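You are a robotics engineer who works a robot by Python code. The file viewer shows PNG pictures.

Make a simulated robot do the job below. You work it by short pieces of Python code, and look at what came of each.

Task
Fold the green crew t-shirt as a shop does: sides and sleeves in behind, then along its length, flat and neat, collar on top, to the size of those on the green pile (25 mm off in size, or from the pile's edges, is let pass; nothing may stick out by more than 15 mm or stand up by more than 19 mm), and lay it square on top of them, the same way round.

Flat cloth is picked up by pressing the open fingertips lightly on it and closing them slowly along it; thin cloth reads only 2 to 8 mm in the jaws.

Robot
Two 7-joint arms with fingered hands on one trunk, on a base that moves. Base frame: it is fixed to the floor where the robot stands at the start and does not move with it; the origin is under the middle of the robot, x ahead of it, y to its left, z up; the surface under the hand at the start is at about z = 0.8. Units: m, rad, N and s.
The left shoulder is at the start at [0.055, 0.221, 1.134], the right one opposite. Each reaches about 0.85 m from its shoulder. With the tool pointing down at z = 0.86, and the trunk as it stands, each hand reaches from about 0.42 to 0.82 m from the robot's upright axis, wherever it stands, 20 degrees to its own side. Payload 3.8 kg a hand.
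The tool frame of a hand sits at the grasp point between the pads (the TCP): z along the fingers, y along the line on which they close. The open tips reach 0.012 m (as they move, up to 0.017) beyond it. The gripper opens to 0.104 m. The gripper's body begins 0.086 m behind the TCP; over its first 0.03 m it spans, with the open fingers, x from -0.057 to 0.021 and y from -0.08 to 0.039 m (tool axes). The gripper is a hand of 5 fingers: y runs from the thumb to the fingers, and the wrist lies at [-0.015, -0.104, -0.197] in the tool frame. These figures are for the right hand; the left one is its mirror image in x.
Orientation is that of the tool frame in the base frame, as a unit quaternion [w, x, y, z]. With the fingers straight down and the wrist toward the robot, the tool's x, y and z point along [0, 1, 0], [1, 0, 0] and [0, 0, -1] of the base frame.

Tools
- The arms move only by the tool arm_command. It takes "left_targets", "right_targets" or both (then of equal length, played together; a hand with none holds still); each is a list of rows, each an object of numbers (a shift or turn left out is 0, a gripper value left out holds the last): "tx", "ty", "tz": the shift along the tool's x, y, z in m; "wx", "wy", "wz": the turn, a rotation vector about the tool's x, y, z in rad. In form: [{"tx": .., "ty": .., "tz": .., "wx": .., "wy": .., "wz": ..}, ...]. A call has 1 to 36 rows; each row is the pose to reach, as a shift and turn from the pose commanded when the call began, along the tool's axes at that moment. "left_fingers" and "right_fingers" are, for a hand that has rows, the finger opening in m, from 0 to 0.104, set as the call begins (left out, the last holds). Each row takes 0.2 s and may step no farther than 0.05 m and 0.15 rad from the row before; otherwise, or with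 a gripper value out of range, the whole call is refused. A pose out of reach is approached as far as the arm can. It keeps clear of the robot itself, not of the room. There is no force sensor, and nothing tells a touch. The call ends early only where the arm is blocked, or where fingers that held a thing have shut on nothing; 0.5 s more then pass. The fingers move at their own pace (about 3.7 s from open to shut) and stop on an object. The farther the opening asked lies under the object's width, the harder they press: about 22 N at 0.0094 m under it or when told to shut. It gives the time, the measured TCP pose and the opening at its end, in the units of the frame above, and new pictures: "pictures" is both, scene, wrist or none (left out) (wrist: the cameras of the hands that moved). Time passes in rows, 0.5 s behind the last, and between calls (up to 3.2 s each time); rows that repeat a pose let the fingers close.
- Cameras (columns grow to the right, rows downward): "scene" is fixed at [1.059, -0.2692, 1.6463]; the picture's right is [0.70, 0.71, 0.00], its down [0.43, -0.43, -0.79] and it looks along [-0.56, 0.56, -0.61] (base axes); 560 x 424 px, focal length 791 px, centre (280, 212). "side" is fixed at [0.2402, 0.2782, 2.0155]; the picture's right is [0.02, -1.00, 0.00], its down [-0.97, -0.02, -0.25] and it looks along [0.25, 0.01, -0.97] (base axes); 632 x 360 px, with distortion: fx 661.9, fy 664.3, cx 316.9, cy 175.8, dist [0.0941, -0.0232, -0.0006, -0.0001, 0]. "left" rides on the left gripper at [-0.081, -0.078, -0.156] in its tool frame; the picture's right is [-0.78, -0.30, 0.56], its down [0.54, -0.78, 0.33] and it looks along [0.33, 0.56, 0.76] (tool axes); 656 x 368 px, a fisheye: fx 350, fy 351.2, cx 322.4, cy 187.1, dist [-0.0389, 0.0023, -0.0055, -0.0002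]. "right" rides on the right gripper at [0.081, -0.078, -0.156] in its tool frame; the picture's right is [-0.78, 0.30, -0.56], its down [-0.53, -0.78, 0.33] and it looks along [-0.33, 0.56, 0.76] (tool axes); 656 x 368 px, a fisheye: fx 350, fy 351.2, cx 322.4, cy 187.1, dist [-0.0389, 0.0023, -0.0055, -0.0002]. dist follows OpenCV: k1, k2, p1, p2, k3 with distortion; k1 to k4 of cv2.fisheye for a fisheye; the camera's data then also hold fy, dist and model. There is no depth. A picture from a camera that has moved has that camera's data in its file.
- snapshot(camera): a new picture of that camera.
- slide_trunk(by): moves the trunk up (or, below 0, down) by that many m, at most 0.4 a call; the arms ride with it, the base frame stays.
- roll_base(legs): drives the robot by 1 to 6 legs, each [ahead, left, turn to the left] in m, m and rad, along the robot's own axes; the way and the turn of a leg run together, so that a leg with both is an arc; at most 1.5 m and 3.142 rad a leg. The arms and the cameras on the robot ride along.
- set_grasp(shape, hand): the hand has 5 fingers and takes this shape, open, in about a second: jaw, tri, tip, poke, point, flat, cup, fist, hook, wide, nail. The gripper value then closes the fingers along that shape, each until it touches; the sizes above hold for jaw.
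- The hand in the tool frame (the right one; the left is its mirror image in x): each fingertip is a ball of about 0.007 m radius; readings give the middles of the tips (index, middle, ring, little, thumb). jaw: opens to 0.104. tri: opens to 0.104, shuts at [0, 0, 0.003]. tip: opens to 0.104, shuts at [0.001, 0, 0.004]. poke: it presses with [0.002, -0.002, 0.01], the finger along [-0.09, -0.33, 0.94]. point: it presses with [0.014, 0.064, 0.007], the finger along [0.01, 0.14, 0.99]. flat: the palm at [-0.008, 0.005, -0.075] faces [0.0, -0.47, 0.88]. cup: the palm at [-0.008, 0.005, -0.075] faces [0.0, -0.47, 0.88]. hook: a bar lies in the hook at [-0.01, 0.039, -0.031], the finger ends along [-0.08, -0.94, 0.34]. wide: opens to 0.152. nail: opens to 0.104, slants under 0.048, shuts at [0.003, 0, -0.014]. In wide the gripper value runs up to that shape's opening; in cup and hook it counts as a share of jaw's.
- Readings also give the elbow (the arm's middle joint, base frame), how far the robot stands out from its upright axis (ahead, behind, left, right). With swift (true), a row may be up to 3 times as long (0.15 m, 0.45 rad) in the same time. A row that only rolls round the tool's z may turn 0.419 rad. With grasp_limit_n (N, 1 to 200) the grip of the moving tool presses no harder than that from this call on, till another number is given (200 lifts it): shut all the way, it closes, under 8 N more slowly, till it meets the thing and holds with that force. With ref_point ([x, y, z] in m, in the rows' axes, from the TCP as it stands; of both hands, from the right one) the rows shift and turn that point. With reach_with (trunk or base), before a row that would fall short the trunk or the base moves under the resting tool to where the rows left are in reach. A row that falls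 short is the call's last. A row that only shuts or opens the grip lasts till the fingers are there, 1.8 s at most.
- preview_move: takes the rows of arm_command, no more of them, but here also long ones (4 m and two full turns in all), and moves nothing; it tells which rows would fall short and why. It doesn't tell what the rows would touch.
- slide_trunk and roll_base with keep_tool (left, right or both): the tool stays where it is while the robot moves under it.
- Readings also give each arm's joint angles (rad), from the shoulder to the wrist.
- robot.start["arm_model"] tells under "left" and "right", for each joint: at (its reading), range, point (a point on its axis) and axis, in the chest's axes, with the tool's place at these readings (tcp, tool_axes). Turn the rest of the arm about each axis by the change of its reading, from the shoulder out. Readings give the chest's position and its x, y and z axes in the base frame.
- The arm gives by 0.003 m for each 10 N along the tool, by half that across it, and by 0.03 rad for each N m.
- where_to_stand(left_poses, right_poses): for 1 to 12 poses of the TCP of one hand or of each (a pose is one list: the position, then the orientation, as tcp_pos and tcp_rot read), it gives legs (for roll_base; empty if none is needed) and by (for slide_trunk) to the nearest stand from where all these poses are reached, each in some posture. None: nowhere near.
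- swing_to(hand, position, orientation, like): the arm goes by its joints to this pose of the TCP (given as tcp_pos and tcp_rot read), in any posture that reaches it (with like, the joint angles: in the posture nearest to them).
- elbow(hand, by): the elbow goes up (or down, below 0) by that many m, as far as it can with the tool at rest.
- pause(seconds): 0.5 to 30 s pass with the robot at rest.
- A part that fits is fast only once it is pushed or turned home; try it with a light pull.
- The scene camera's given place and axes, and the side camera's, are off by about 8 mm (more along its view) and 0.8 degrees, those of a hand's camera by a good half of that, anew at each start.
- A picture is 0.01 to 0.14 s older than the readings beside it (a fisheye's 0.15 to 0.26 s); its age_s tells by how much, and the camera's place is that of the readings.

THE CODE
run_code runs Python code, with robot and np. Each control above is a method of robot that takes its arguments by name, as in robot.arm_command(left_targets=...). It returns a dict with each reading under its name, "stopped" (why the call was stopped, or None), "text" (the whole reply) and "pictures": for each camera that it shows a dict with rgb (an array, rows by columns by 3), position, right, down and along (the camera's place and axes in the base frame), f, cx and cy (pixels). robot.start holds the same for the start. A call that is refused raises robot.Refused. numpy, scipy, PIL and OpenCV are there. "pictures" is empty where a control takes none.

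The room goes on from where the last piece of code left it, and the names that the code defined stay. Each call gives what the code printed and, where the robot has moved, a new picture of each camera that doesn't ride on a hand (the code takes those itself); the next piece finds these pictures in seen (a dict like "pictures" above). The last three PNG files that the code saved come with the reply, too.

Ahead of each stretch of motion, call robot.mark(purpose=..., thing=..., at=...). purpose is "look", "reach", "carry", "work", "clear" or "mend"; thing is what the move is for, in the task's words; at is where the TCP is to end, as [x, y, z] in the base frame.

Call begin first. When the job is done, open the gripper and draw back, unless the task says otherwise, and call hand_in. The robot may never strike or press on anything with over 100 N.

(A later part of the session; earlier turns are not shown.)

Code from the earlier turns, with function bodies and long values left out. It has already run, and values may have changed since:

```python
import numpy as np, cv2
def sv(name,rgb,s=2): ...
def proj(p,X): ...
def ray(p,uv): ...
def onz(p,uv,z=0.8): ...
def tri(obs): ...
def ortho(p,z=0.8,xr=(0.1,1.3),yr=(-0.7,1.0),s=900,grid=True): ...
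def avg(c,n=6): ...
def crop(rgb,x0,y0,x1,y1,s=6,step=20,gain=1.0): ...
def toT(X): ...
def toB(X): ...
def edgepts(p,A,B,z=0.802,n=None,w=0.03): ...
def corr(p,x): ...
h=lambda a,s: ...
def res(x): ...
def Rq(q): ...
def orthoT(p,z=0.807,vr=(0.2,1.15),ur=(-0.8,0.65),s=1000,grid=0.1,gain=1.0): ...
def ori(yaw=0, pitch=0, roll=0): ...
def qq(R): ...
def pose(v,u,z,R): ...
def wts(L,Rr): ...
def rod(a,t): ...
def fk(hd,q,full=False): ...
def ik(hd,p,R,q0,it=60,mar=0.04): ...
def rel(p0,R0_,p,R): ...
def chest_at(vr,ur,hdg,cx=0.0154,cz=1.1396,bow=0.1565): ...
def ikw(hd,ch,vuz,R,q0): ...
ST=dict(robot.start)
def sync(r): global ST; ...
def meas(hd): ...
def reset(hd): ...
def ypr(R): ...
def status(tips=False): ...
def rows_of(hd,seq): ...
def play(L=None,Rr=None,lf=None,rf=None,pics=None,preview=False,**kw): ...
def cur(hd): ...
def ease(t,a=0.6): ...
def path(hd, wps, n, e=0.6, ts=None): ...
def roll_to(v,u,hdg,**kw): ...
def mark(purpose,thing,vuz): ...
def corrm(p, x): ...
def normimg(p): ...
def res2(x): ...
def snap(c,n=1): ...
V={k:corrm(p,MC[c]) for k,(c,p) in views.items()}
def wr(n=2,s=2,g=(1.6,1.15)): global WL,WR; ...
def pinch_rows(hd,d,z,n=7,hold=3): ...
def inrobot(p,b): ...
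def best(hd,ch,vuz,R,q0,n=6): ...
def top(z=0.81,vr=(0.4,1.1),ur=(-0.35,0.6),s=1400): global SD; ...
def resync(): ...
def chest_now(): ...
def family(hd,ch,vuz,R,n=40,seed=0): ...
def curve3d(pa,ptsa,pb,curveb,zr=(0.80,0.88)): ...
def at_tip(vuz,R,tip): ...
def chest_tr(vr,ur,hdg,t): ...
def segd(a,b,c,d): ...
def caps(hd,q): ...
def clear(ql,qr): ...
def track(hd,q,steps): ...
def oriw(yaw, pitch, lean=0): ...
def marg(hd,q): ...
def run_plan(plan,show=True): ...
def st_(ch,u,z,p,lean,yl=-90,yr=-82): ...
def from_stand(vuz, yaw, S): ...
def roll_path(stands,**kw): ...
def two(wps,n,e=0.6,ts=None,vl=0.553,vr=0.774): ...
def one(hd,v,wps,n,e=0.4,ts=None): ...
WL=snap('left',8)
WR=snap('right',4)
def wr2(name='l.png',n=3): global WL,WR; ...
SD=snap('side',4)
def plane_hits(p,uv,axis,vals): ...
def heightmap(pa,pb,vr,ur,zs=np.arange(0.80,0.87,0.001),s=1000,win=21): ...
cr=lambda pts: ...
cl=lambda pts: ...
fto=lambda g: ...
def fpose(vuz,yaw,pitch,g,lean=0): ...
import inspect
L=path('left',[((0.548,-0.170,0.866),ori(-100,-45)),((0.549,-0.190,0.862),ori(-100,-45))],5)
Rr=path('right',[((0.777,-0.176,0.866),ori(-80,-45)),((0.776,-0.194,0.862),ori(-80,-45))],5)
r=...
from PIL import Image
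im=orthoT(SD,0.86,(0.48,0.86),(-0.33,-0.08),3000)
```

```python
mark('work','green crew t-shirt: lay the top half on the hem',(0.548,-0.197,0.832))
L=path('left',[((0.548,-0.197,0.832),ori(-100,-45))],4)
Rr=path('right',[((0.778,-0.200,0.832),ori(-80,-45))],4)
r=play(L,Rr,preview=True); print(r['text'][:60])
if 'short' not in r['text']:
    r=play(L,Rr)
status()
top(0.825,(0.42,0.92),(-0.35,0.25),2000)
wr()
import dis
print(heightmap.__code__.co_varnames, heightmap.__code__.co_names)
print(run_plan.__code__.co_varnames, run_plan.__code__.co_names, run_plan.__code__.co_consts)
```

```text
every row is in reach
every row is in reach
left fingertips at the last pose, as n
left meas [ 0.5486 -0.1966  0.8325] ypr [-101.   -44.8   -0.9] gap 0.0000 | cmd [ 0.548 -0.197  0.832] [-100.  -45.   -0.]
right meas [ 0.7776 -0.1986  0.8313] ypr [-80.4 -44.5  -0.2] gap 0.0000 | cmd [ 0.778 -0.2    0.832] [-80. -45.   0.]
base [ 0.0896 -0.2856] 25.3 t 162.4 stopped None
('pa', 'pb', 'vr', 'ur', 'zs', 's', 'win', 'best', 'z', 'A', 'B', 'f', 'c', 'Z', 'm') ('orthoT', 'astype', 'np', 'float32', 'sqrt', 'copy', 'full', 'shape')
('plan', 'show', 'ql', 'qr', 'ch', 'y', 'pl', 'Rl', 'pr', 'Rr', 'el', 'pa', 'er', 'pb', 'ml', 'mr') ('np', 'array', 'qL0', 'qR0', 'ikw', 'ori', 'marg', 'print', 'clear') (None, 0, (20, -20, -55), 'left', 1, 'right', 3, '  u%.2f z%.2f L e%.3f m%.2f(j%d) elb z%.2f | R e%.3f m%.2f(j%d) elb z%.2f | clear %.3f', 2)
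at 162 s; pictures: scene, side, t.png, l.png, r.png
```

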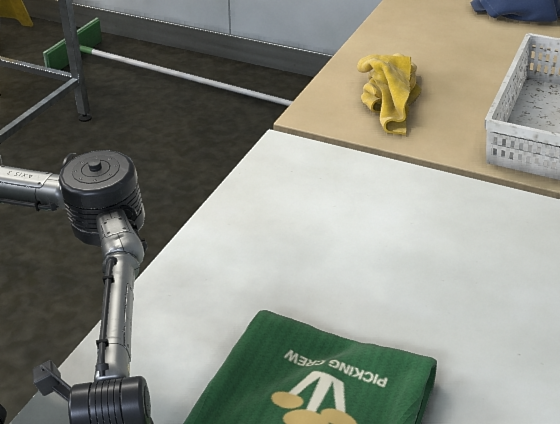

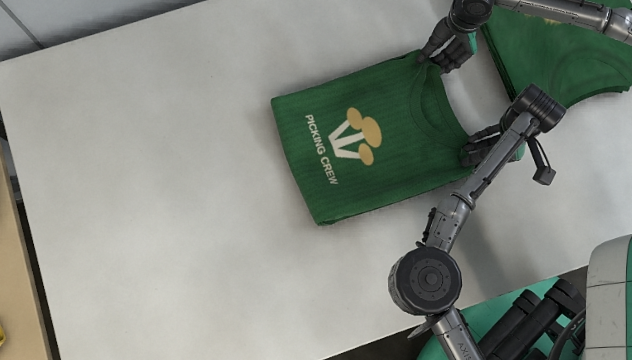

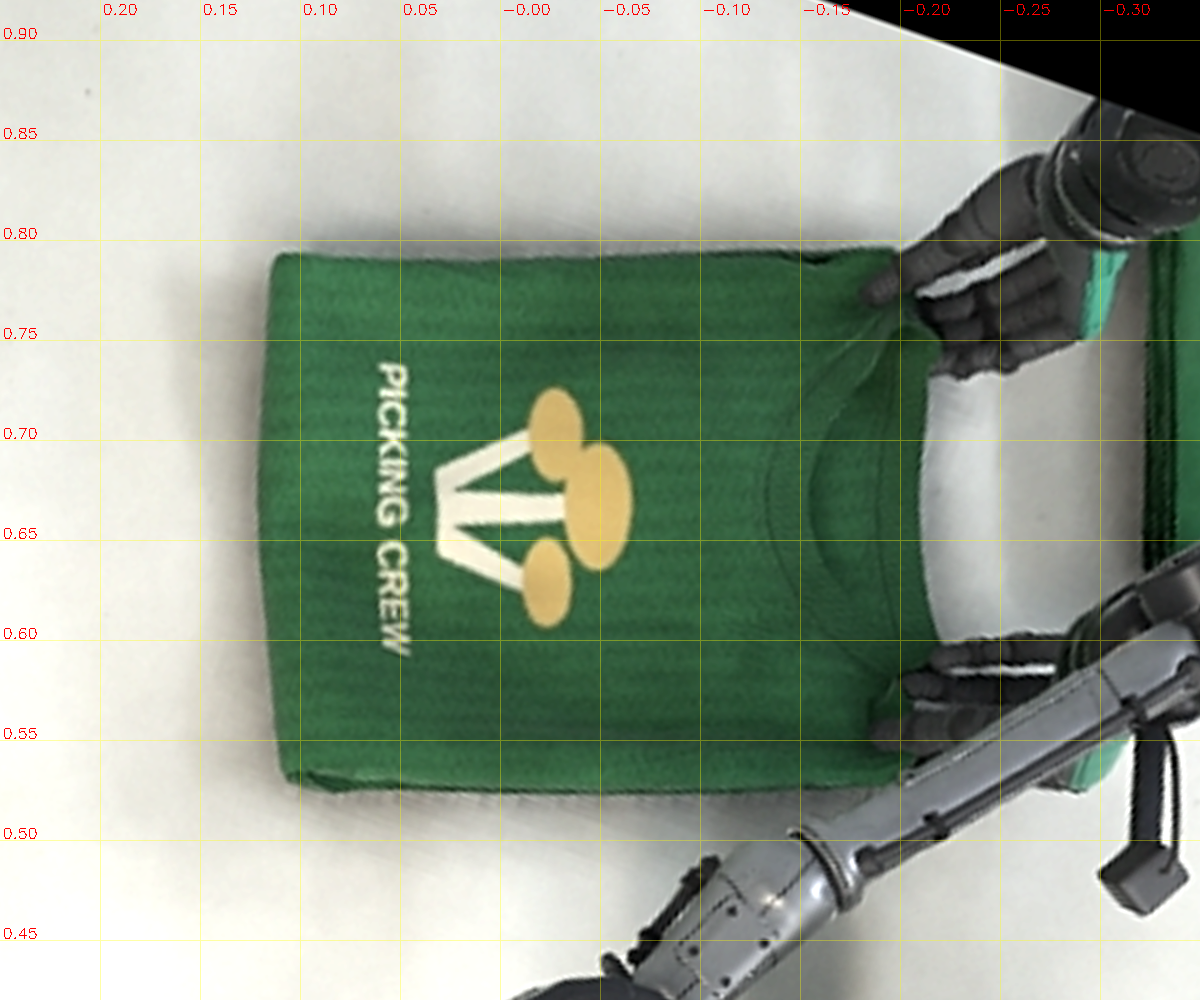

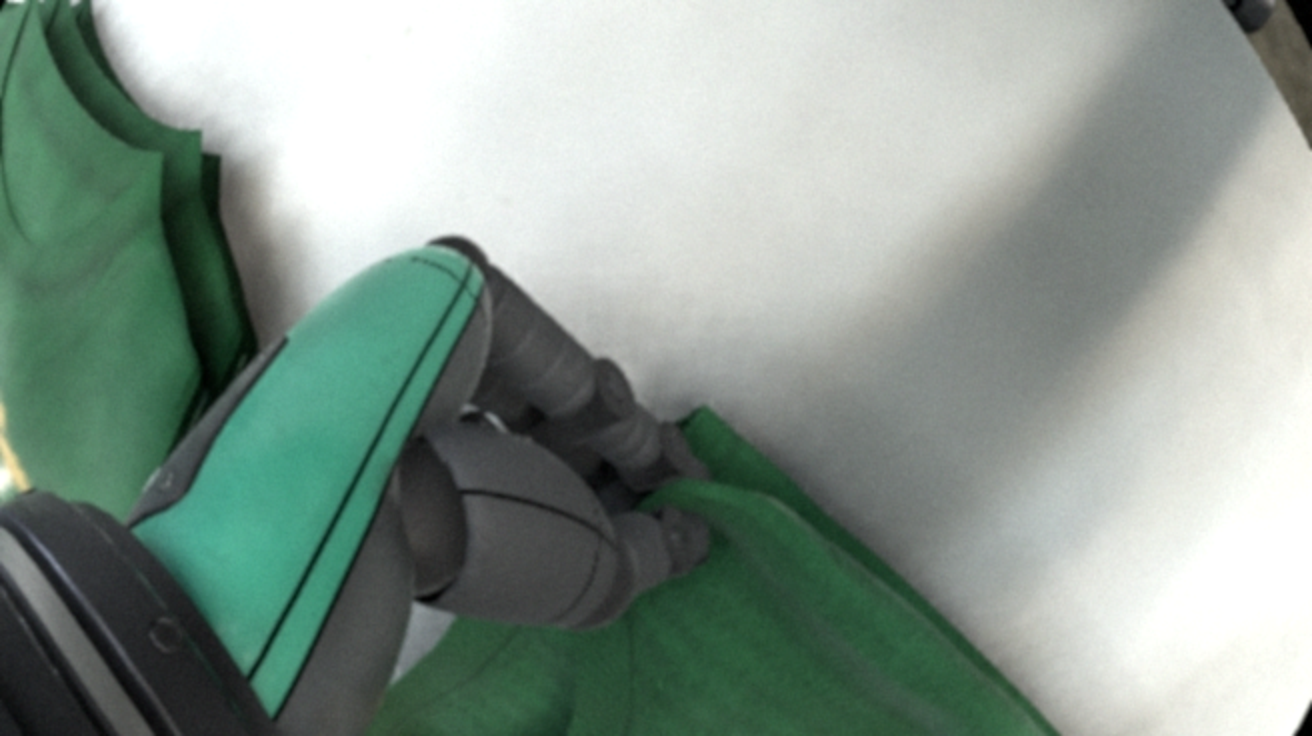

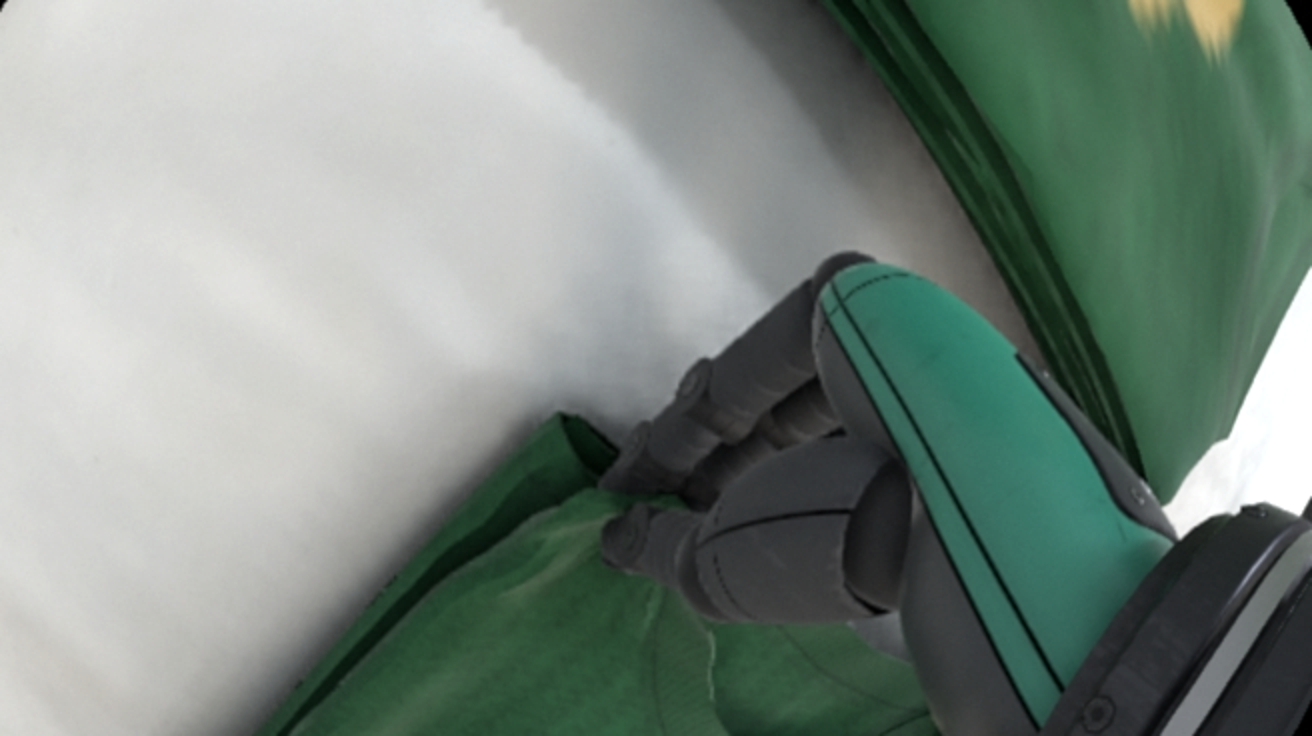

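```python
SC=snap('scene',4); SD=snap('side',4)
hm=heightmap(SD,SC,(0.50,0.83),(-0.10,0.15))
print(type(hm), [getattr(h,'shape',None) for h in hm] if isinstance(hm,tuple) else hm.shape)
Z=hm[0] if isinstance(hm,tuple) else hm
np.set_printoptions(linewidth=200,suppress=True)
print('cols u from +0.15 down by 0.015; rows v from 0.83 down by 0.015')
print(np.round((Z[::15,::15]-0.8)*1000).astype(int))
im=crop(SC['rgb'],170,290,460,424,4,20,1.3)
(Image.fromarray(im) if isinstance(im,np.ndarray) else im).save('a.png')
```

```text
<class 'tuple'> [(329, 250), (329, 250)]
cols u from +0.15 down by 0.015; rows v from 0.83 down by 0.015
[[ 6 16 33  5  7  2 42 35 55 69 64  0  0  0 69  0  0]
 [ 2  1  5  6 24 55 13 14 56 42 60 68 18  0  0  0  0]
 [34  8 40 39 31 24 64 20 19 40 46 68 30 41 50  0  0]
 [41 42 40 40 32 25 24 20 21 19 29 40 50 59 64 69  0]
 [30 55 39 39  5 69 26 15 42 41 33 44 59 69 69 49 69]
 [28 35 35 36 42 38 36 35 36 32 54 47 68 68 58 59 69]
 [27 48 34 34 41 35 34 32 29 26 47 69 33 63 67 69 69]
 [23 38 30 31 42 35 35 32 30 28 29 33 39 40 33 33 58]
 [22 28 26 13 41 34 34 31 30 30 32 32 40 41 40 41 59]
 [26 38 24 17 39 34 34 32 31 32 33 34 38 69 48 45 54]
 [11 20 19 20 34 35 34 33 33 36 35 35 36 48 49 49 42]
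 [12 18 18 19 24 34 35 36 37 36 35 35 35 46 47 45 69]
 [12 18 18 19 25 41 33 33 36 36 34 33 33 32 38 37 68]
 [17 19 19 19 27 25  5 52 33 32 31 30 30 30 31 31 59]
 [ 9 20 20 20 31 22 21 21  7 30 29 28 28 28 46 48 49]
 [11 24 23 23 16 25 25 22 21 21 27 28 28 27 47 66 67]
 [18 26 26 26 20 37 28 26 25 21 21 26 27 26 27 64 40]
 [69 30 28 28 21 43 38 31 30 29 24 22 23 24 26 67 48]
 [20 39 29 29 27 47 44 40 36 35 33 50 47 47 26 27 10]
 [16 38 31 32 24 25 65 68 65 67 17 63 65 65 66 67 59]
 [52 41 33 33 31 30 30 30 30 29 27 27 27 28 27 26 26]
 [51 51 59 33 30 30 31 31 30 29 27 27 27 28 27 27 26]]
at 162 s; pictures: a.png
```

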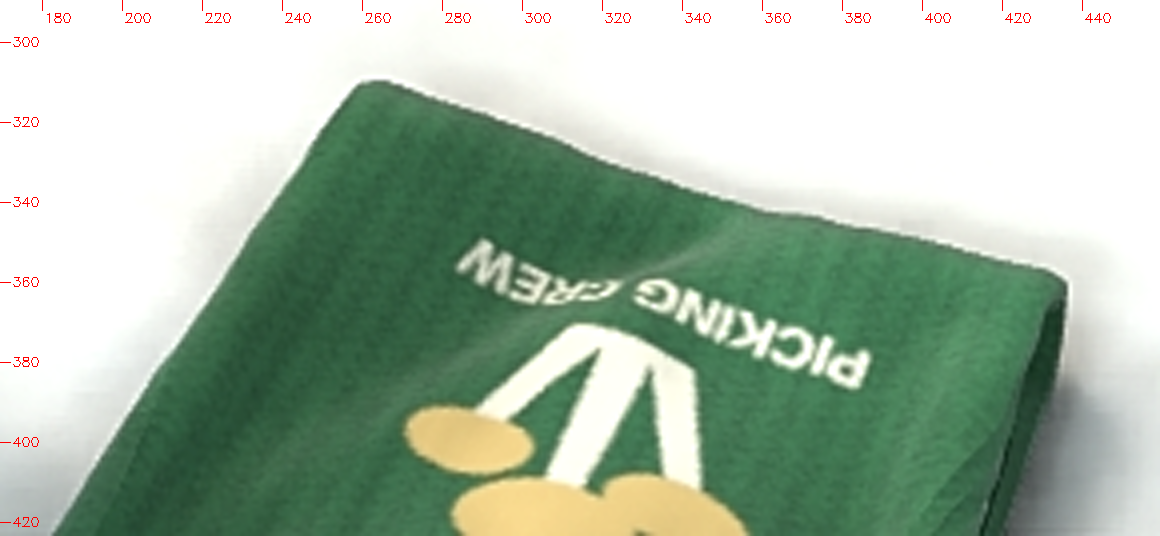

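```python
print([k for k in ST.keys()])
for k in ST:
    if 'joint' in k or 'chest' in k or 'elbow' in k: print(k,ST[k])
ch=chest_now(); print(ch)
print(chest_tr(0.0896,-0.2856,25.3,-0.08))
qL=np.array([ST[k] for k in ST if 'joint' in k and 'left' in k][0]); qR=np.array([ST[k] for k in ST if 'joint' in k and 'right' in k][0])
o=ikw('left',ch,(0.548,-0.197,0.832),ori(-100,-45),qL); print(o)
print(marg('left',qL),marg('right',qR),clear(qL,qR))
am=robot.start['arm_model']
for h in ('left','right'):
    js=am[h]['joints'] if isinstance(am[h],dict) and 'joints' in am[h] else am[h]
    print(h,[np.round(j['range'],2).tolist() for j in js] if isinstance(js,list) else js.keys())
```

```text
['stopped', 'text', 'time_s', 'left_tcp_pos', 'left_tcp_rot', 'left_finger_gap', 'left_shape', 'left_fingertips', 'left_joint angles', 'left_elbow', 'right_tcp_pos', 'right_tcp_rot', 'right_finger_gap', 'right_shape', 'right_fingertips', 'right_joint angles', 'right_elbow', 'trunk travel left (down, up)', 'robot x, y, heading', 'stands out', 'chest position', 'chest axes', 'pictures', 'arm_model', "left joints allow a turn about the tool's z of", "right joints allow a turn about the tool's z of", 'cut short']
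left_joint angles [1.892, -0.154, -1.604, 1.323, 1.546, -1.653, -0.716]
left_elbow [0.3368, 0.1311, 1.054]
right_joint angles [1.946, 0.719, -1.724, 1.197, 1.772, -1.431, 2.297]
right_elbow [0.6899, -0.278, 1.061]
chest position [0.2173, -0.202, 1.0516]
chest axes [[0.673, 0.6883, -0.2707], [-0.715, 0.6992, 0.0002], [0.1894, 0.1935, 0.9627]]
left joints allow a turn about the tool's z of [0.524, -2.269]
right joints allow a turn about the tool's z of [0.698, -1.571]
(array([ 0.2173, -0.202 ,  1.0516]), array([[ 0.673 , -0.715 ,  0.1894],
       [ 0.6883,  0.6992,  0.1935],
       [-0.2707,  0.0002,  0.9627]]))
(array([ 0.2188, -0.2003,  1.0516]), array([[ 0.6694, -0.7181,  0.1902],
       [ 0.6908,  0.6959,  0.1963],
       [-0.2734,  0.    ,  0.9619]]))
(array([ 1.9643, -0.1556, -1.6787,  1.335 ,  1.6255, -1.5828, -0.7011]), np.float64(2.170959110695442e-16), array([[ 0.0397,  0.1519,  0.0003],
       [ 0.0397,  0.2209,  0.0003],
       [ 0.1197,  0.2073,  0.0336],
       [ 0.3031,  0.1466,  0.1064],
       [ 0.3422,  0.0449,  0.1115],
       [ 0.3677, -0.1762,  0.0969],
       [ 0.3867, -0.1699,  0.0457]]))
(np.float64(0.24743), 2) (np.float64(0.57613), 6) 0.0653810777307946
left dict_keys(['at', 'range', 'point', 'axis', 'slides', 'tcp', 'tool_axes'])
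right dict_keys(['at', 'range', 'point', 'axis', 'slides', 'tcp', 'tool_axes'])
at 162 s; pictures: none, as the robot has not moved
```

```python
for h in ('left','right'): print(h,np.round(am[h]['range'],2).tolist())
def chk(seq,ql=None,qr=None,sub=4):
    ql=np.array(ST['left_joint angles']) if ql is None else ql
    qr=np.array(ST['right_joint angles']) if qr is None else qr
    prev=None
    for S,l,r_ in seq:
        cur=np.array(list(S)+list(l)+list(r_),float)
        if prev is None: prev=cur
        for k in range(1,sub+1):
            c=prev+(cur-prev)*k/sub
            ch=chest_tr(*c[:4])
            ql,el,pa=ikw('left',ch,c[4:7],ori(c[7],c[8]),ql)
            qr,er,pb=ikw('right',ch,c[9:12],ori(c[12],c[13]),qr)
        ml=marg('left',ql); mr=marg('right',qr)
        print(np.round(cur[:4],2),'L',np.round(cur[4:9],2),'e%.3f m%.2f(j%d) d%.2f'%(el,ml[0],ml[1],np.linalg.norm(pa[5]-pa[1])),'| R',np.round(cur[9:],2),'e%.3f m%.2f(j%d) d%.2f'%(er,mr[0],mr[1],np.linalg.norm(pb[5]-pb[1])),'clr %.3f'%clear(ql,qr))
        prev=cur
    return ql,qr
S0=(0.0896,-0.2856,25.3,-0.08)
seq=[(S0,(0.548,-0.197,0.832,-100,-45),(0.778,-0.2,0.832,-80,-45)),
(S0,(0.548,-0.225,0.85,-100,-40),(0.778,-0.228,0.85,-80,-40)),
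(S0,(0.53,-0.20,0.90,-60,-15),(0.80,-0.21,0.90,-45,-15)),
(S0,(0.52,-0.17,0.90,0,0),(0.81,-0.19,0.90,15,0)),
(S0,(0.54,-0.17,0.88,50,0),(0.79,-0.17,0.88,70,0)),
(S0,(0.55,-0.17,0.811,78,2),(0.778,-0.17,0.811,102,2)),
(S0,(0.555,-0.15,0.811,78,2),(0.773,-0.15,0.811,102,2)),
(S0,(0.555,-0.12,0.95,78,10),(0.773,-0.12,0.95,102,10)),
(S0,(0.555,-0.09,1.12,78,20),(0.773,-0.09,1.12,102,20)),
]
ql,qr=chk(seq); print(np.round(ql,2),np.round(qr,2))
```

```text
left [[-1.15, 2.97], [-0.4, 2.57], [-2.57, 2.57], [0.03, 2.51], [-2.86, 2.86], [-2.01, 2.01], [-3.0, 3.0]]
right [[-1.15, 2.97], [-0.4, 2.57], [-2.57, 2.57], [0.03, 2.51], [-2.86, 2.86], [-2.01, 2.01], [-3.0, 3.0]]
[ 0.09 -0.29 25.3  -0.08] L [   0.55   -0.2     0.83 -100.    -45.  ] e0.000 m0.24(j2) d0.52 | R [  0.78  -0.2    0.83 -80.   -45.  ] e0.000 m0.48(j6) d0.54 clr 0.071
[ 0.09 -0.29 25.3  -0.08] L [   0.55   -0.22    0.85 -100.    -40.  ] e0.000 m0.21(j2) d0.53 | R [  0.78  -0.23   0.85 -80.   -40.  ] e0.000 m0.42(j6) d0.54 clr 0.067
[ 0.09 -0.29 25.3  -0.08] L [  0.53  -0.2    0.9  -60.   -15.  ] e0.000 m0.63(j2) d0.46 | R [  0.8   -0.21   0.9  -45.   -15.  ] e0.000 m0.30(j6) d0.56 clr 0.112
[ 0.09 -0.29 25.3  -0.08] L [ 0.52 -0.17  0.9   0.    0.  ] e0.000 m0.42(j4) d0.36 | R [ 0.81 -0.19  0.9  15.    0.  ] e0.000 m0.68(j6) d0.50 clr 0.144
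[ 0.09 -0.29 25.3  -0.08] L [ 0.54 -0.17  0.88 50.    0.  ] e0.000 m0.36(j6) d0.43 | R [ 0.79 -0.17  0.88 70.    0.  ] e0.000 m0.79(j6) d0.54 clr 0.090
[ 0.09 -0.29 25.3  -0.08] L [ 0.55 -0.17  0.81 78.    2.  ] e0.000 m0.21(j2) d0.49 | R [  0.78  -0.17   0.81 102.     2.  ] e0.000 m0.49(j4) d0.58 clr 0.050
[ 0.09 -0.29 25.3  -0.08] L [ 0.56 -0.15  0.81 78.    2.  ] e0.000 m0.25(j6) d0.49 | R [  0.77  -0.15   0.81 102.     2.  ] e0.000 m0.48(j4) d0.58 clr 0.040
[ 0.09 -0.29 25.3  -0.08] L [ 0.56 -0.12  0.95 78.   10.  ] e0.000 m0.16(j6) d0.49 | R [  0.77  -0.12   0.95 102.    10.  ] e0.000 m0.36(j4) d0.59 clr 0.049
[ 0.09 -0.29 25.3  -0.08] L [ 0.56 -0.09  1.12 78.   20.  ] e0.001 m0.04(j6) d0.53 | R [  0.77  -0.09   1.12 102.    20.  ] e0.014 m-0.08(j4) d0.62 clr 0.045
[ 2.82 -0.13 -1.94  1.31  1.73 -1.97  1.96] [ 2.06  0.22 -0.65  0.37  1.63 -1.64 -1.02]
at 162 s; pictures: none, as the robot has not moved
```

```python
status()
qlg,qrg=chk(seq[:7])
print('--- lift/turn/lay')
def pair(c,ang,z,pitch,half=0.109,toe=12):
    a=np.radians(ang)   # ang: yaw of the packet (90 now, 0 at the pile)
    left=np.array([-np.sin(a),np.cos(a)])
    l=np.array(c)+half*left; r_=np.array(c)-half*left
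    return (l[0],l[1],z,ang-toe,pitch),(r_[0],r_[1],z,ang+toe,pitch)
S1=(0.10,-0.36,-6,-0.08)
seq2=[(S0,)+pair((0.664,-0.15),90,0.811,2),
(S0,)+pair((0.664,-0.10),90,0.95,20),
(S0,)+pair((0.664,-0.06),90,1.05,35),
(S0,)+pair((0.664,-0.05),90,1.12,40),
(S0,)+pair((0.69,-0.09),65,1.16,40),
(S0,)+pair((0.74,-0.12),45,1.17,45),
(S0,)+pair((0.76,-0.13),31,1.17,45),
(S1,)+pair((0.87,-0.43),0,1.17,45),
(S1,)+pair((0.93,-0.463),0,1.15,50),
(S1,)+pair((0.93,-0.463),0,1.11,50),
(S1,)+pair((0.85,-0.463),0,1.04,40),
(S1,)+pair((0.75,-0.463),0,0.96,25),
(S1,)+pair((0.66,-0.463),0,0.87,2),
]
_=chk(seq2,qlg,qrg)
```

```text
left meas [ 0.5486 -0.1966  0.8325] ypr [-101.   -44.8   -0.9] gap 0.0000 | cmd [ 0.548 -0.197  0.832] [-100.  -45.   -0.]
right meas [ 0.7776 -0.1986  0.8313] ypr [-80.4 -44.5  -0.2] gap 0.0000 | cmd [ 0.778 -0.2    0.832] [-80. -45.   0.]
base [ 0.0896 -0.2856] 25.3 t 162.4 stopped None
[ 0.09 -0.29 25.3  -0.08] L [   0.55   -0.2     0.83 -100.    -45.  ] e0.000 m0.24(j2) d0.52 | R [  0.78  -0.2    0.83 -80.   -45.  ] e0.000 m0.48(j6) d0.54 clr 0.071
[ 0.09 -0.29 25.3  -0.08] L [   0.55   -0.22    0.85 -100.    -40.  ] e0.000 m0.21(j2) d0.53 | R [  0.78  -0.23   0.85 -80.   -40.  ] e0.000 m0.42(j6) d0.54 clr 0.067
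[ 0.09 -0.29 25.3  -0.08] L [  0.53  -0.2    0.9  -60.   -15.  ] e0.000 m0.63(j2) d0.46 | R [  0.8   -0.21   0.9  -45.   -15.  ] e0.000 m0.30(j6) d0.56 clr 0.112
[ 0.09 -0.29 25.3  -0.08] L [ 0.52 -0.17  0.9   0.    0.  ] e0.000 m0.42(j4) d0.36 | R [ 0.81 -0.19  0.9  15.    0.  ] e0.000 m0.68(j6) d0.50 clr 0.144
[ 0.09 -0.29 25.3  -0.08] L [ 0.54 -0.17  0.88 50.    0.  ] e0.000 m0.36(j6) d0.43 | R [ 0.79 -0.17  0.88 70.    0.  ] e0.000 m0.79(j6) d0.54 clr 0.090
[ 0.09 -0.29 25.3  -0.08] L [ 0.55 -0.17  0.81 78.    2.  ] e0.000 m0.21(j2) d0.49 | R [  0.78  -0.17   0.81 102.     2.  ] e0.000 m0.49(j4) d0.58 clr 0.050
[ 0.09 -0.29 25.3  -0.08] L [ 0.56 -0.15  0.81 78.    2.  ] e0.000 m0.25(j6) d0.49 | R [  0.77  -0.15   0.81 102.     2.  ] e0.000 m0.48(j4) d0.58 clr 0.040
--- lift/turn/lay
[ 0.09 -0.29 25.3  -0.08] L [ 0.56 -0.15  0.81 78.    2.  ] e0.000 m0.25(j6) d0.49 | R [  0.77  -0.15   0.81 102.     2.  ] e0.000 m0.48(j4) d0.58 clr 0.040
[ 0.09 -0.29 25.3  -0.08] L [ 0.56 -0.1   0.95 78.   20.  ] e0.000 m0.11(j6) d0.48 | R [  0.77  -0.1    0.95 102.    20.  ] e0.000 m0.37(j4) d0.59 clr 0.058
[ 0.09 -0.29 25.3  -0.08] L [ 0.56 -0.06  1.05 78.   35.  ] e0.000 m0.04(j6) d0.48 | R [  0.77  -0.06   1.05 102.    35.  ] e0.000 m0.16(j4) d0.61 clr 0.067
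[ 0.09 -0.29 25.3  -0.08] L [ 0.56 -0.05  1.12 78.   40.  ] e0.001 m0.04(j6) d0.50 | R [  0.77  -0.05   1.12 102.    40.  ] e0.000 m-0.22(j4) d0.62 clr 0.035
[ 0.09 -0.29 25.3  -0.08] L [ 0.59 -0.04  1.16 53.   40.  ] e0.000 m0.12(j6) d0.46 | R [ 0.79 -0.14  1.16 77.   40.  ] e0.000 m0.76(j4) d0.54 clr 0.072
[ 0.09 -0.29 25.3  -0.08] L [ 0.66 -0.04  1.17 33.   45.  ] e0.000 m0.37(j6) d0.46 | R [ 0.82 -0.2   1.17 57.   45.  ] e0.000 m1.01(j4) d0.49 clr 0.074
[ 0.09 -0.29 25.3  -0.08] L [ 0.7  -0.04  1.17 19.   45.  ] e0.000 m0.65(j6) d0.47 | R [ 0.82 -0.22  1.17 43.   45.  ] e0.000 m0.82(j4) d0.46 clr 0.074
[ 0.1  -0.36 -6.   -0.08] L [  0.87  -0.32   1.17 -12.    45.  ] e0.000 m0.94(j2) d0.51 | R [ 0.87 -0.54  1.17 12.   45.  ] e0.000 m0.81(j4) d0.54 clr 0.074
[ 0.1  -0.36 -6.   -0.08] L [  0.93  -0.35   1.15 -12.    50.  ] e0.000 m0.71(j4) d0.55 | R [ 0.93 -0.57  1.15 12.   50.  ] e0.000 m0.50(j4) d0.58 clr 0.076
[ 0.1  -0.36 -6.   -0.08] L [  0.93  -0.35   1.11 -12.    50.  ] e0.000 m0.77(j2) d0.54 | R [ 0.93 -0.57  1.11 12.   50.  ] e0.000 m0.58(j4) d0.57 clr 0.076
[ 0.1  -0.36 -6.   -0.08] L [  0.85  -0.35   1.04 -12.    40.  ] e0.000 m0.90(j4) d0.47 | R [ 0.85 -0.57  1.04 12.   40.  ] e0.000 m1.02(j4) d0.50 clr 0.072
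[ 0.1  -0.36 -6.   -0.08] L [  0.75  -0.35   0.96 -12.    25.  ] e0.000 m0.58(j4) d0.40 | R [ 0.75 -0.57  0.96 12.   25.  ] e0.000 m0.66(j4) d0.42 clr 0.062
[ 0.1  -0.36 -6.   -0.08] L [  0.66  -0.35   0.87 -12.     2.  ] e0.000 m0.50(j4) d0.38 | R [ 0.66 -0.57  0.87 12.    2.  ] e0.000 m0.54(j4) d0.39 clr 0.040
at 162 s; pictures: none, as the robot has not moved
```

```python
t_=path('left',[((0.548,-0.2,0.84),ori(-100,-45))],2); print(t_[-1]); print(toB((0.548,-0.2,0.84)))
from scipy.interpolate import PchipInterpolator as PC
def spl(keys):
    K=np.array(keys,float); f=PC(K[:,0],K[:,1:],axis=0)
    return f(np.arange(1,int(K[-1,0])+1))
KL=[(0,0.548,-0.197,0.832,-100,-45),(4,0.548,-0.202,0.840,-100,-45),(7,0.547,-0.226,0.851,-100,-42),(10,0.54,-0.228,0.885,-88,-32),(15,0.53,-0.20,0.90,-52,-14),(22,0.525,-0.175,0.895,2,0),(28,0.54,-0.17,0.88,48,2),(33,0.551,-0.168,0.855,78,2)]
KR=[(0,0.778,-0.200,0.832,-80,-45),(4,0.778,-0.205,0.840,-80,-45),(7,0.779,-0.229,0.851,-80,-42),(10,0.788,-0.232,0.885,-67,-32),(15,0.80,-0.21,0.90,-30,-14),(22,0.805,-0.185,0.895,25,0),(28,0.79,-0.172,0.88,72,2),(33,0.778,-0.168,0.855,102,2)]
AL=spl(KL); AR=spl(KR)
from scipy.spatial.transform import Rotation as Rot
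def steps(A):
    Rs=[ori(a[3],a[4]) for a in A]
    M=[x.as_matrix() if hasattr(x,'as_matrix') else x for x in Rs]
    return max(np.linalg.norm(Rot.from_matrix(M[i].T@M[i+1]).as_rotvec()) for i in range(len(M)-1)), np.linalg.norm(np.diff(A[:,:3],axis=0),axis=1).max()
print(steps(AL),steps(AR), type(ori(0,0)))
```

```text
(array([ 0.548, -0.2  ,  0.84 ]), Rotation.from_matrix(array([[ 0.9829,  0.1301, -0.1301],
                            [ 0.184 , -0.695 ,  0.695 ],
                            [-0.    , -0.7071, -0.7071]])))
[0.5833 0.0056 0.84  ]
(np.float64(0.15152061977668924), np.float64(0.014316450807830195)) (np.float64(0.1540324120284268), np.float64(0.014524044990858746)) <class 'scipy.spatial.transform._rotation.Rotation'>
at 162 s; pictures: none, as the robot has not moved
```

```python
def rowsof(A): return [(np.array(a[:3]),ori(a[3],a[4],a[5] if len(a)>5 else 0)) for a in A]
KL=[(0,0.548,-0.197,0.832,-100,-45),(4,0.548,-0.202,0.840,-100,-45),(7,0.547,-0.226,0.851,-100,-42),(10,0.54,-0.228,0.885,-89,-32),(15,0.53,-0.20,0.90,-55,-15),(23,0.525,-0.175,0.895,3,0),(29,0.54,-0.17,0.88,47,2),(35,0.551,-0.168,0.855,78,2)]
KR=[(0,0.778,-0.200,0.832,-80,-45),(4,0.778,-0.205,0.840,-80,-45),(7,0.779,-0.229,0.851,-80,-42),(10,0.788,-0.232,0.885,-68,-32),(15,0.80,-0.21,0.90,-33,-15),(23,0.805,-0.185,0.895,26,0),(29,0.79,-0.172,0.88,71,2),(35,0.778,-0.168,0.855,102,2)]
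AL=spl(KL); AR=spl(KR); print(steps(AL),steps(AR))
L=rowsof(AL); Rr=rowsof(AR)
r=play(L,Rr,preview=True); print(r['text'][:600])
if 'short' not in r['text']:
    mark('reach','green crew t-shirt: all layers at the shoulder corners',(0.551,-0.168,0.855))
    r=play(L,Rr,lf=0.042,rf=0.042)
    status(True); print(ST['left_joint angles'],ST['right_joint angles'])
    top(0.82,(0.42,0.92),(-0.35,0.25),2000)
    wr()
```

```text
(np.float64(0.14333071724234894), np.float64(0.014316450807830195)) (np.float64(0.14582235123662182), np.float64(0.014524044990858746))
right hand would fall short: row 35 (row 35: joint 3, 7 at its end (1 is at the shoulder); short by 0.002 m and 2.007 rad; another posture of the arm reaches the last pose; with reach_with the robot looks for a place from which the rows are in reach)
right hand would fall short: row 35 (row 35: joint 3, 7 at its end (1 is at the shoulder); short by 0.002 m and 2.007 rad; another posture of the arm reaches the last pose; with reach_with the robot looks for a place from which the rows are in reach)
left fingertips at the last pose, as now bent (base frame): [[0.582, 0.041, 0.852], [0.565, 0.038, 0.852], [0.548, 0.033, 0.856], [0.534, 0.033, 0.868], [0.576, 0.027, 0.851]]
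right fingertips at the last pose, as now bent (base frame): [[0.778, 0.121, 0.849], [0.796, 0.127, 0.849], [0.81, 0.133, 0.853], [0.822, 0.142, 0.866], [0.79, 0.113, 0.85]]
at 162 s; pictures: scene, side
```

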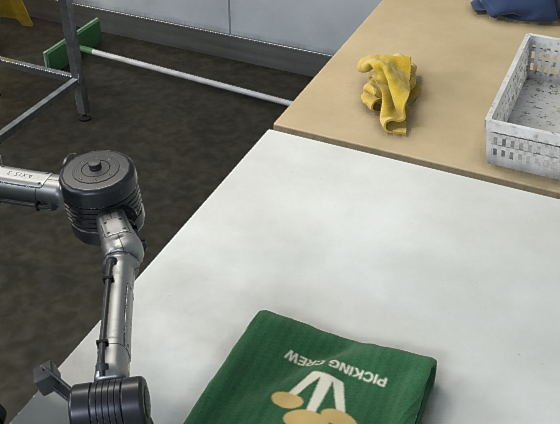

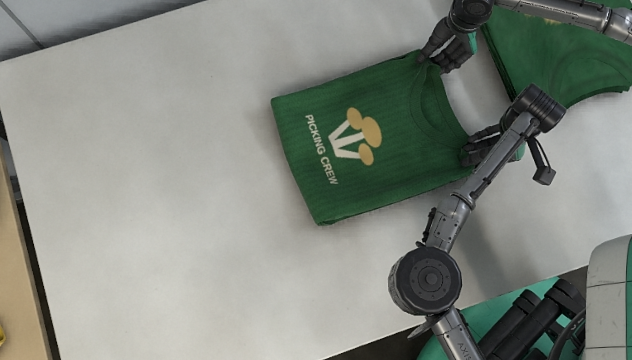

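```python
KL=[(0,0.548,-0.197,0.832,-100,-45),(4,0.548,-0.202,0.840,-100,-45),(7,0.547,-0.226,0.851,-100,-42),(10,0.54,-0.228,0.885,-89,-32),(13,0.535,-0.215,0.897,-72,-23)]
KR=[(0,0.778,-0.200,0.832,-80,-45),(4,0.778,-0.205,0.840,-80,-45),(7,0.779,-0.229,0.851,-80,-42),(10,0.788,-0.232,0.885,-68,-32),(13,0.795,-0.222,0.897,-51,-23)]
AL=spl(KL); AR=spl(KR); print(steps(AL),steps(AR))
L=rowsof(AL); Rr=rowsof(AR)
r=play(L,Rr,preview=True); print(r['text'][:100])
if 'short' not in r['text']:
    mark('clear','green crew t-shirt: let go of the top half',(0.535,-0.215,0.897))
    r=play(L,Rr,lf=0.042,rf=0.042)
    status(True); print(ST['left_joint angles'],ST['right_joint angles'])
    top(0.82,(0.42,0.92),(-0.35,0.25),2000)
    wr()
```

```text
(np.float64(0.12225387838043339), np.float64(0.014124333540581234)) (np.float64(0.12024171848897681), np.float64(0.01432879816307615))
every row is in reach
every row is in reach
left fingertips at the last pose, as now bent (base frame): [[0.573, -0.017, 0
left meas [ 0.5363 -0.2146  0.8985] ypr [-72.4 -23.2  -0.8] gap 0.0418 | cmd [ 0.535 -0.215  0.897] [-72. -23.  -0.]
   tips [[-0.0059, 0.0286, 0.0041], [0.0109, 0.0284, 0.004], [0.0279, 0.0297, -0.0004], [0.0422, 0.0301, -0.0118], [0.0, -0.0293, 0.0031]]
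right meas [ 0.7938 -0.2206  0.8972] ypr [-50.9 -22.9  -0.2] gap 0.0409 | cmd [ 0.795 -0.222  0.897] [-51. -23.   0.]
   tips [[0.0067, 0.0281, 0.0036], [-0.0105, 0.0279, 0.0035], [-0.0268, 0.0277, 0.0005], [-0.042, 0.0298, -0.0113], [-0.0001, -0.0292, 0.0039]]
base [ 0.0896 -0.2856] 25.3 t 165.5 stopped None
[1.967, 0.059, -1.48, 1.464, 1.763, -1.45, -0.276] [2.096, 0.546, -1.792, 1.044, 1.56, -1.663, 1.787]
at 166 s; pictures: scene, side, t.png, l.png, r.png
```

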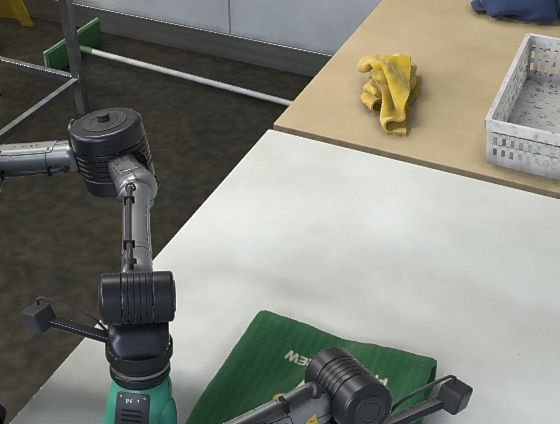

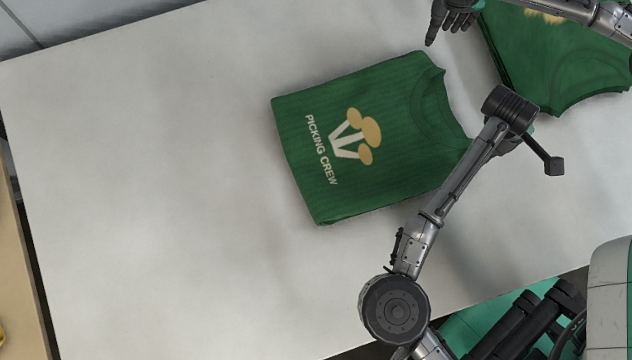

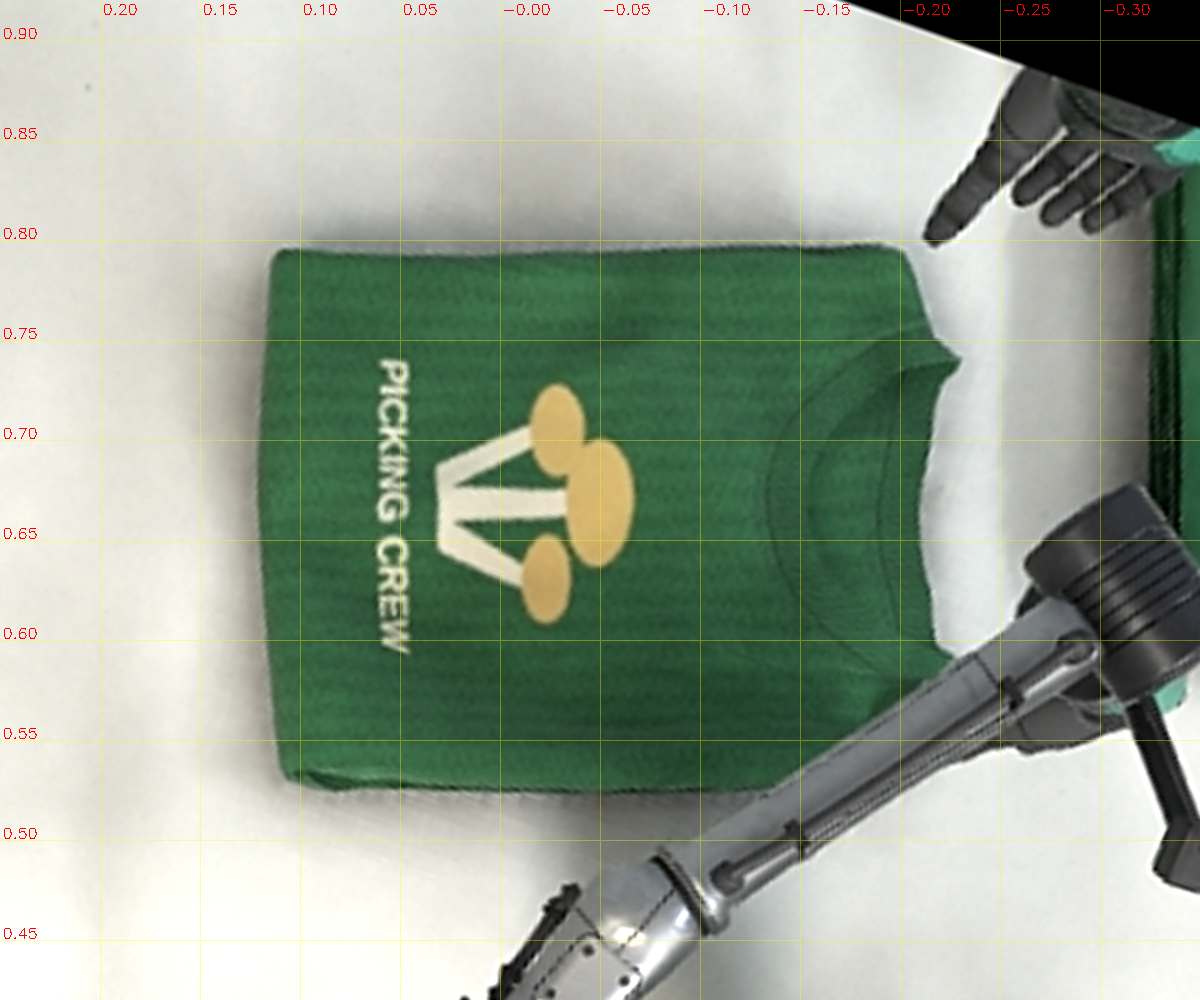

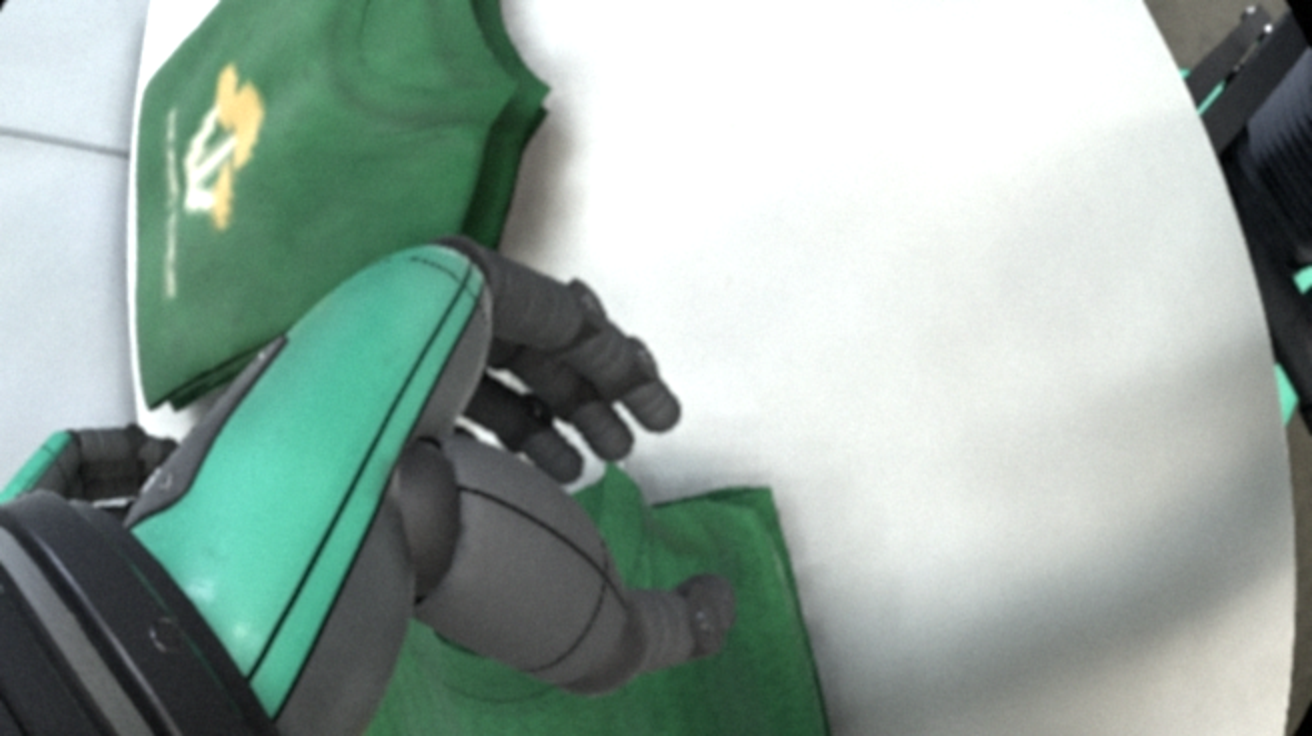

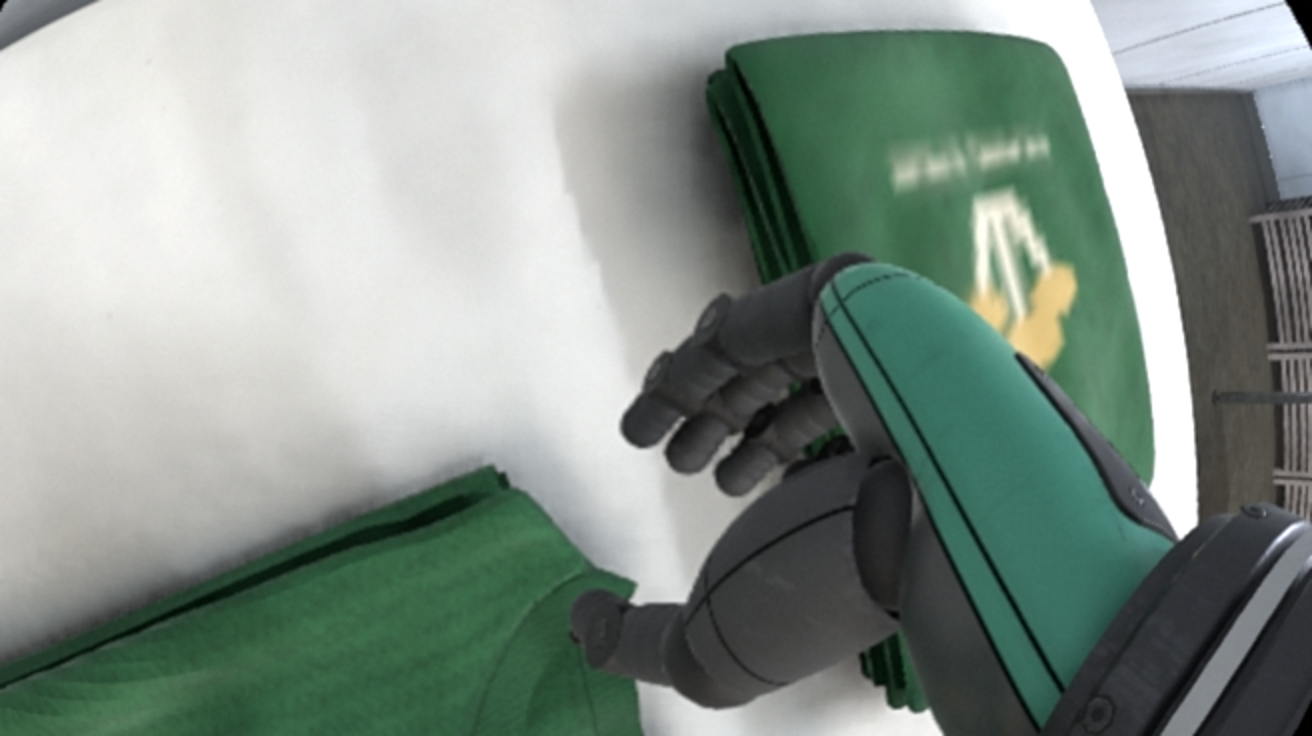

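```python
V['l3']=WL; V['r3']=WR; V['side3']=SD
for nm,pl,pr in (('far-left top',(149,404),(729,50)),('far-right top',(147,95),(1058,50))):
    print(nm, tri([(WL,(pl[0]/2,pl[1]/2)),(WR,(pr[0]/2,pr[1]/2))]))
for z in (0.805,0.815):
    print(z,'L hem corner',np.round(toT(onz(WL,(772/2,487/2),z)),4),np.round(toT(onz(WL,(655/2,503/2),z)),4),'R hem',np.round(toT(onz(WR,(494/2,465/2),z)),4),'R shoulder',np.round(toT(onz(WR,(520/2,492/2),z)),4))
KL=[(0,0.535,-0.215,0.897,-72,-23),(3,0.53,-0.20,0.90,-53,-14),(11,0.525,-0.175,0.895,4,0),(17,0.54,-0.17,0.88,48,2),(23,0.551,-0.168,0.855,78,2)]
KR=[(0,0.795,-0.222,0.897,-51,-23),(3,0.80,-0.21,0.90,-32,-14),(11,0.805,-0.185,0.895,26,0),(17,0.79,-0.172,0.88,71,2),(23,0.778,-0.168,0.855,102,2)]
AL=spl(KL); AR=spl(KR); print(steps(AL),steps(AR))
L=rowsof(AL); Rr=rowsof(AR)
r=play(L,Rr,preview=True); print(r['text'][:400])
if 'short' not in r['text']:
    mark('reach','green crew t-shirt: all layers at the shoulder corners',(0.551,-0.168,0.855))
    r=play(L,Rr)
    status(True); print(ST['left_joint angles'],ST['right_joint angles'])
    top(0.82,(0.42,0.92),(-0.35,0.25),2000)
    wr()
```

```text
far-left top (array([0.9906, 0.0195, 0.8443]), [array([-1.4, -1.6]), array([-3.4,  1.7])])
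far-right top (array([ 1.0734, -0.2217,  0.8524]), [array([-3.3, -2.2]), array([-4.9,  2.1])])
0.805 L hem corner [[ 0.5286 -0.2018  0.805 ]] [[ 0.5791 -0.2049  0.805 ]] R hem [[ 0.8038 -0.2015  0.805 ]] R shoulder [[ 0.7901 -0.2076  0.805 ]]
0.815 L hem corner [[ 0.526  -0.2029  0.815 ]] [[ 0.5746 -0.2058  0.815 ]] R hem [[ 0.8056 -0.2     0.815 ]] R shoulder [[ 0.7925 -0.2059  0.815 ]]
(np.float64(0.13581861741009588), np.float64(0.005520887653484305)) (np.float64(0.1387422036738576), np.float64(0.005211562996521263))
every row is in reach
every row is in reach
left fingertips at the last pose, as now bent (base frame): [[0.578, 0.066, 0.852], [0.561, 0.064, 0.853], [0.544, 0.062, 0.857], [0.53, 0.06, 0.869], [0.58, 0.009, 0.852]]
right fingertips at the last pose, as now bent (base frame): [[0.766, 0.138, 0.851], [0.781, 0.147, 0.851], [0.794, 0.156, 0.855], [0.806, 0.165, 0.867], [0.802, 0.093, 0.851]]
left meas [ 0.5518 -0.1673  0.8562] ypr [77.8  1.6  0.5] gap 0.0418 | cmd [ 0.551 -0.168  0.855] [78.  2.  0.]
   tips [[-0.0059, 0.0286, 0.0041], [0.0109, 0.0284, 0.004], [0.0279, 0.0297, -0.0004], [0.0422, 0.0301, -0.0118], [0.0, -0.0293, 0.0031]]
right meas [ 0.7769 -0.1656  0.8548] ypr [101.8   1.9   0. ] gap 0.0409 | cmd [ 0.778 -0.168  0.855] [102.   2.   0.]
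   tips [[0.0067, 0.0281, 0.0036], [-0.0105, 0.0279, 0.0035], [-0.0268, 0.0277, 0.0005], [-0.042, 0.0298, -0.0113], [-0.0001, -0.0292, 0.0039]]
base [ 0.0896 -0.2856] 25.3 t 170.6 stopped None
[2.023, -0.115, -1.696, 1.499, 1.349, -1.984, 2.447] [1.812, 0.613, -1.47, 0.923, 2.096, -1.283, -1.107]
at 171 s; pictures: scene, side, t.png, l.png, r.png
```

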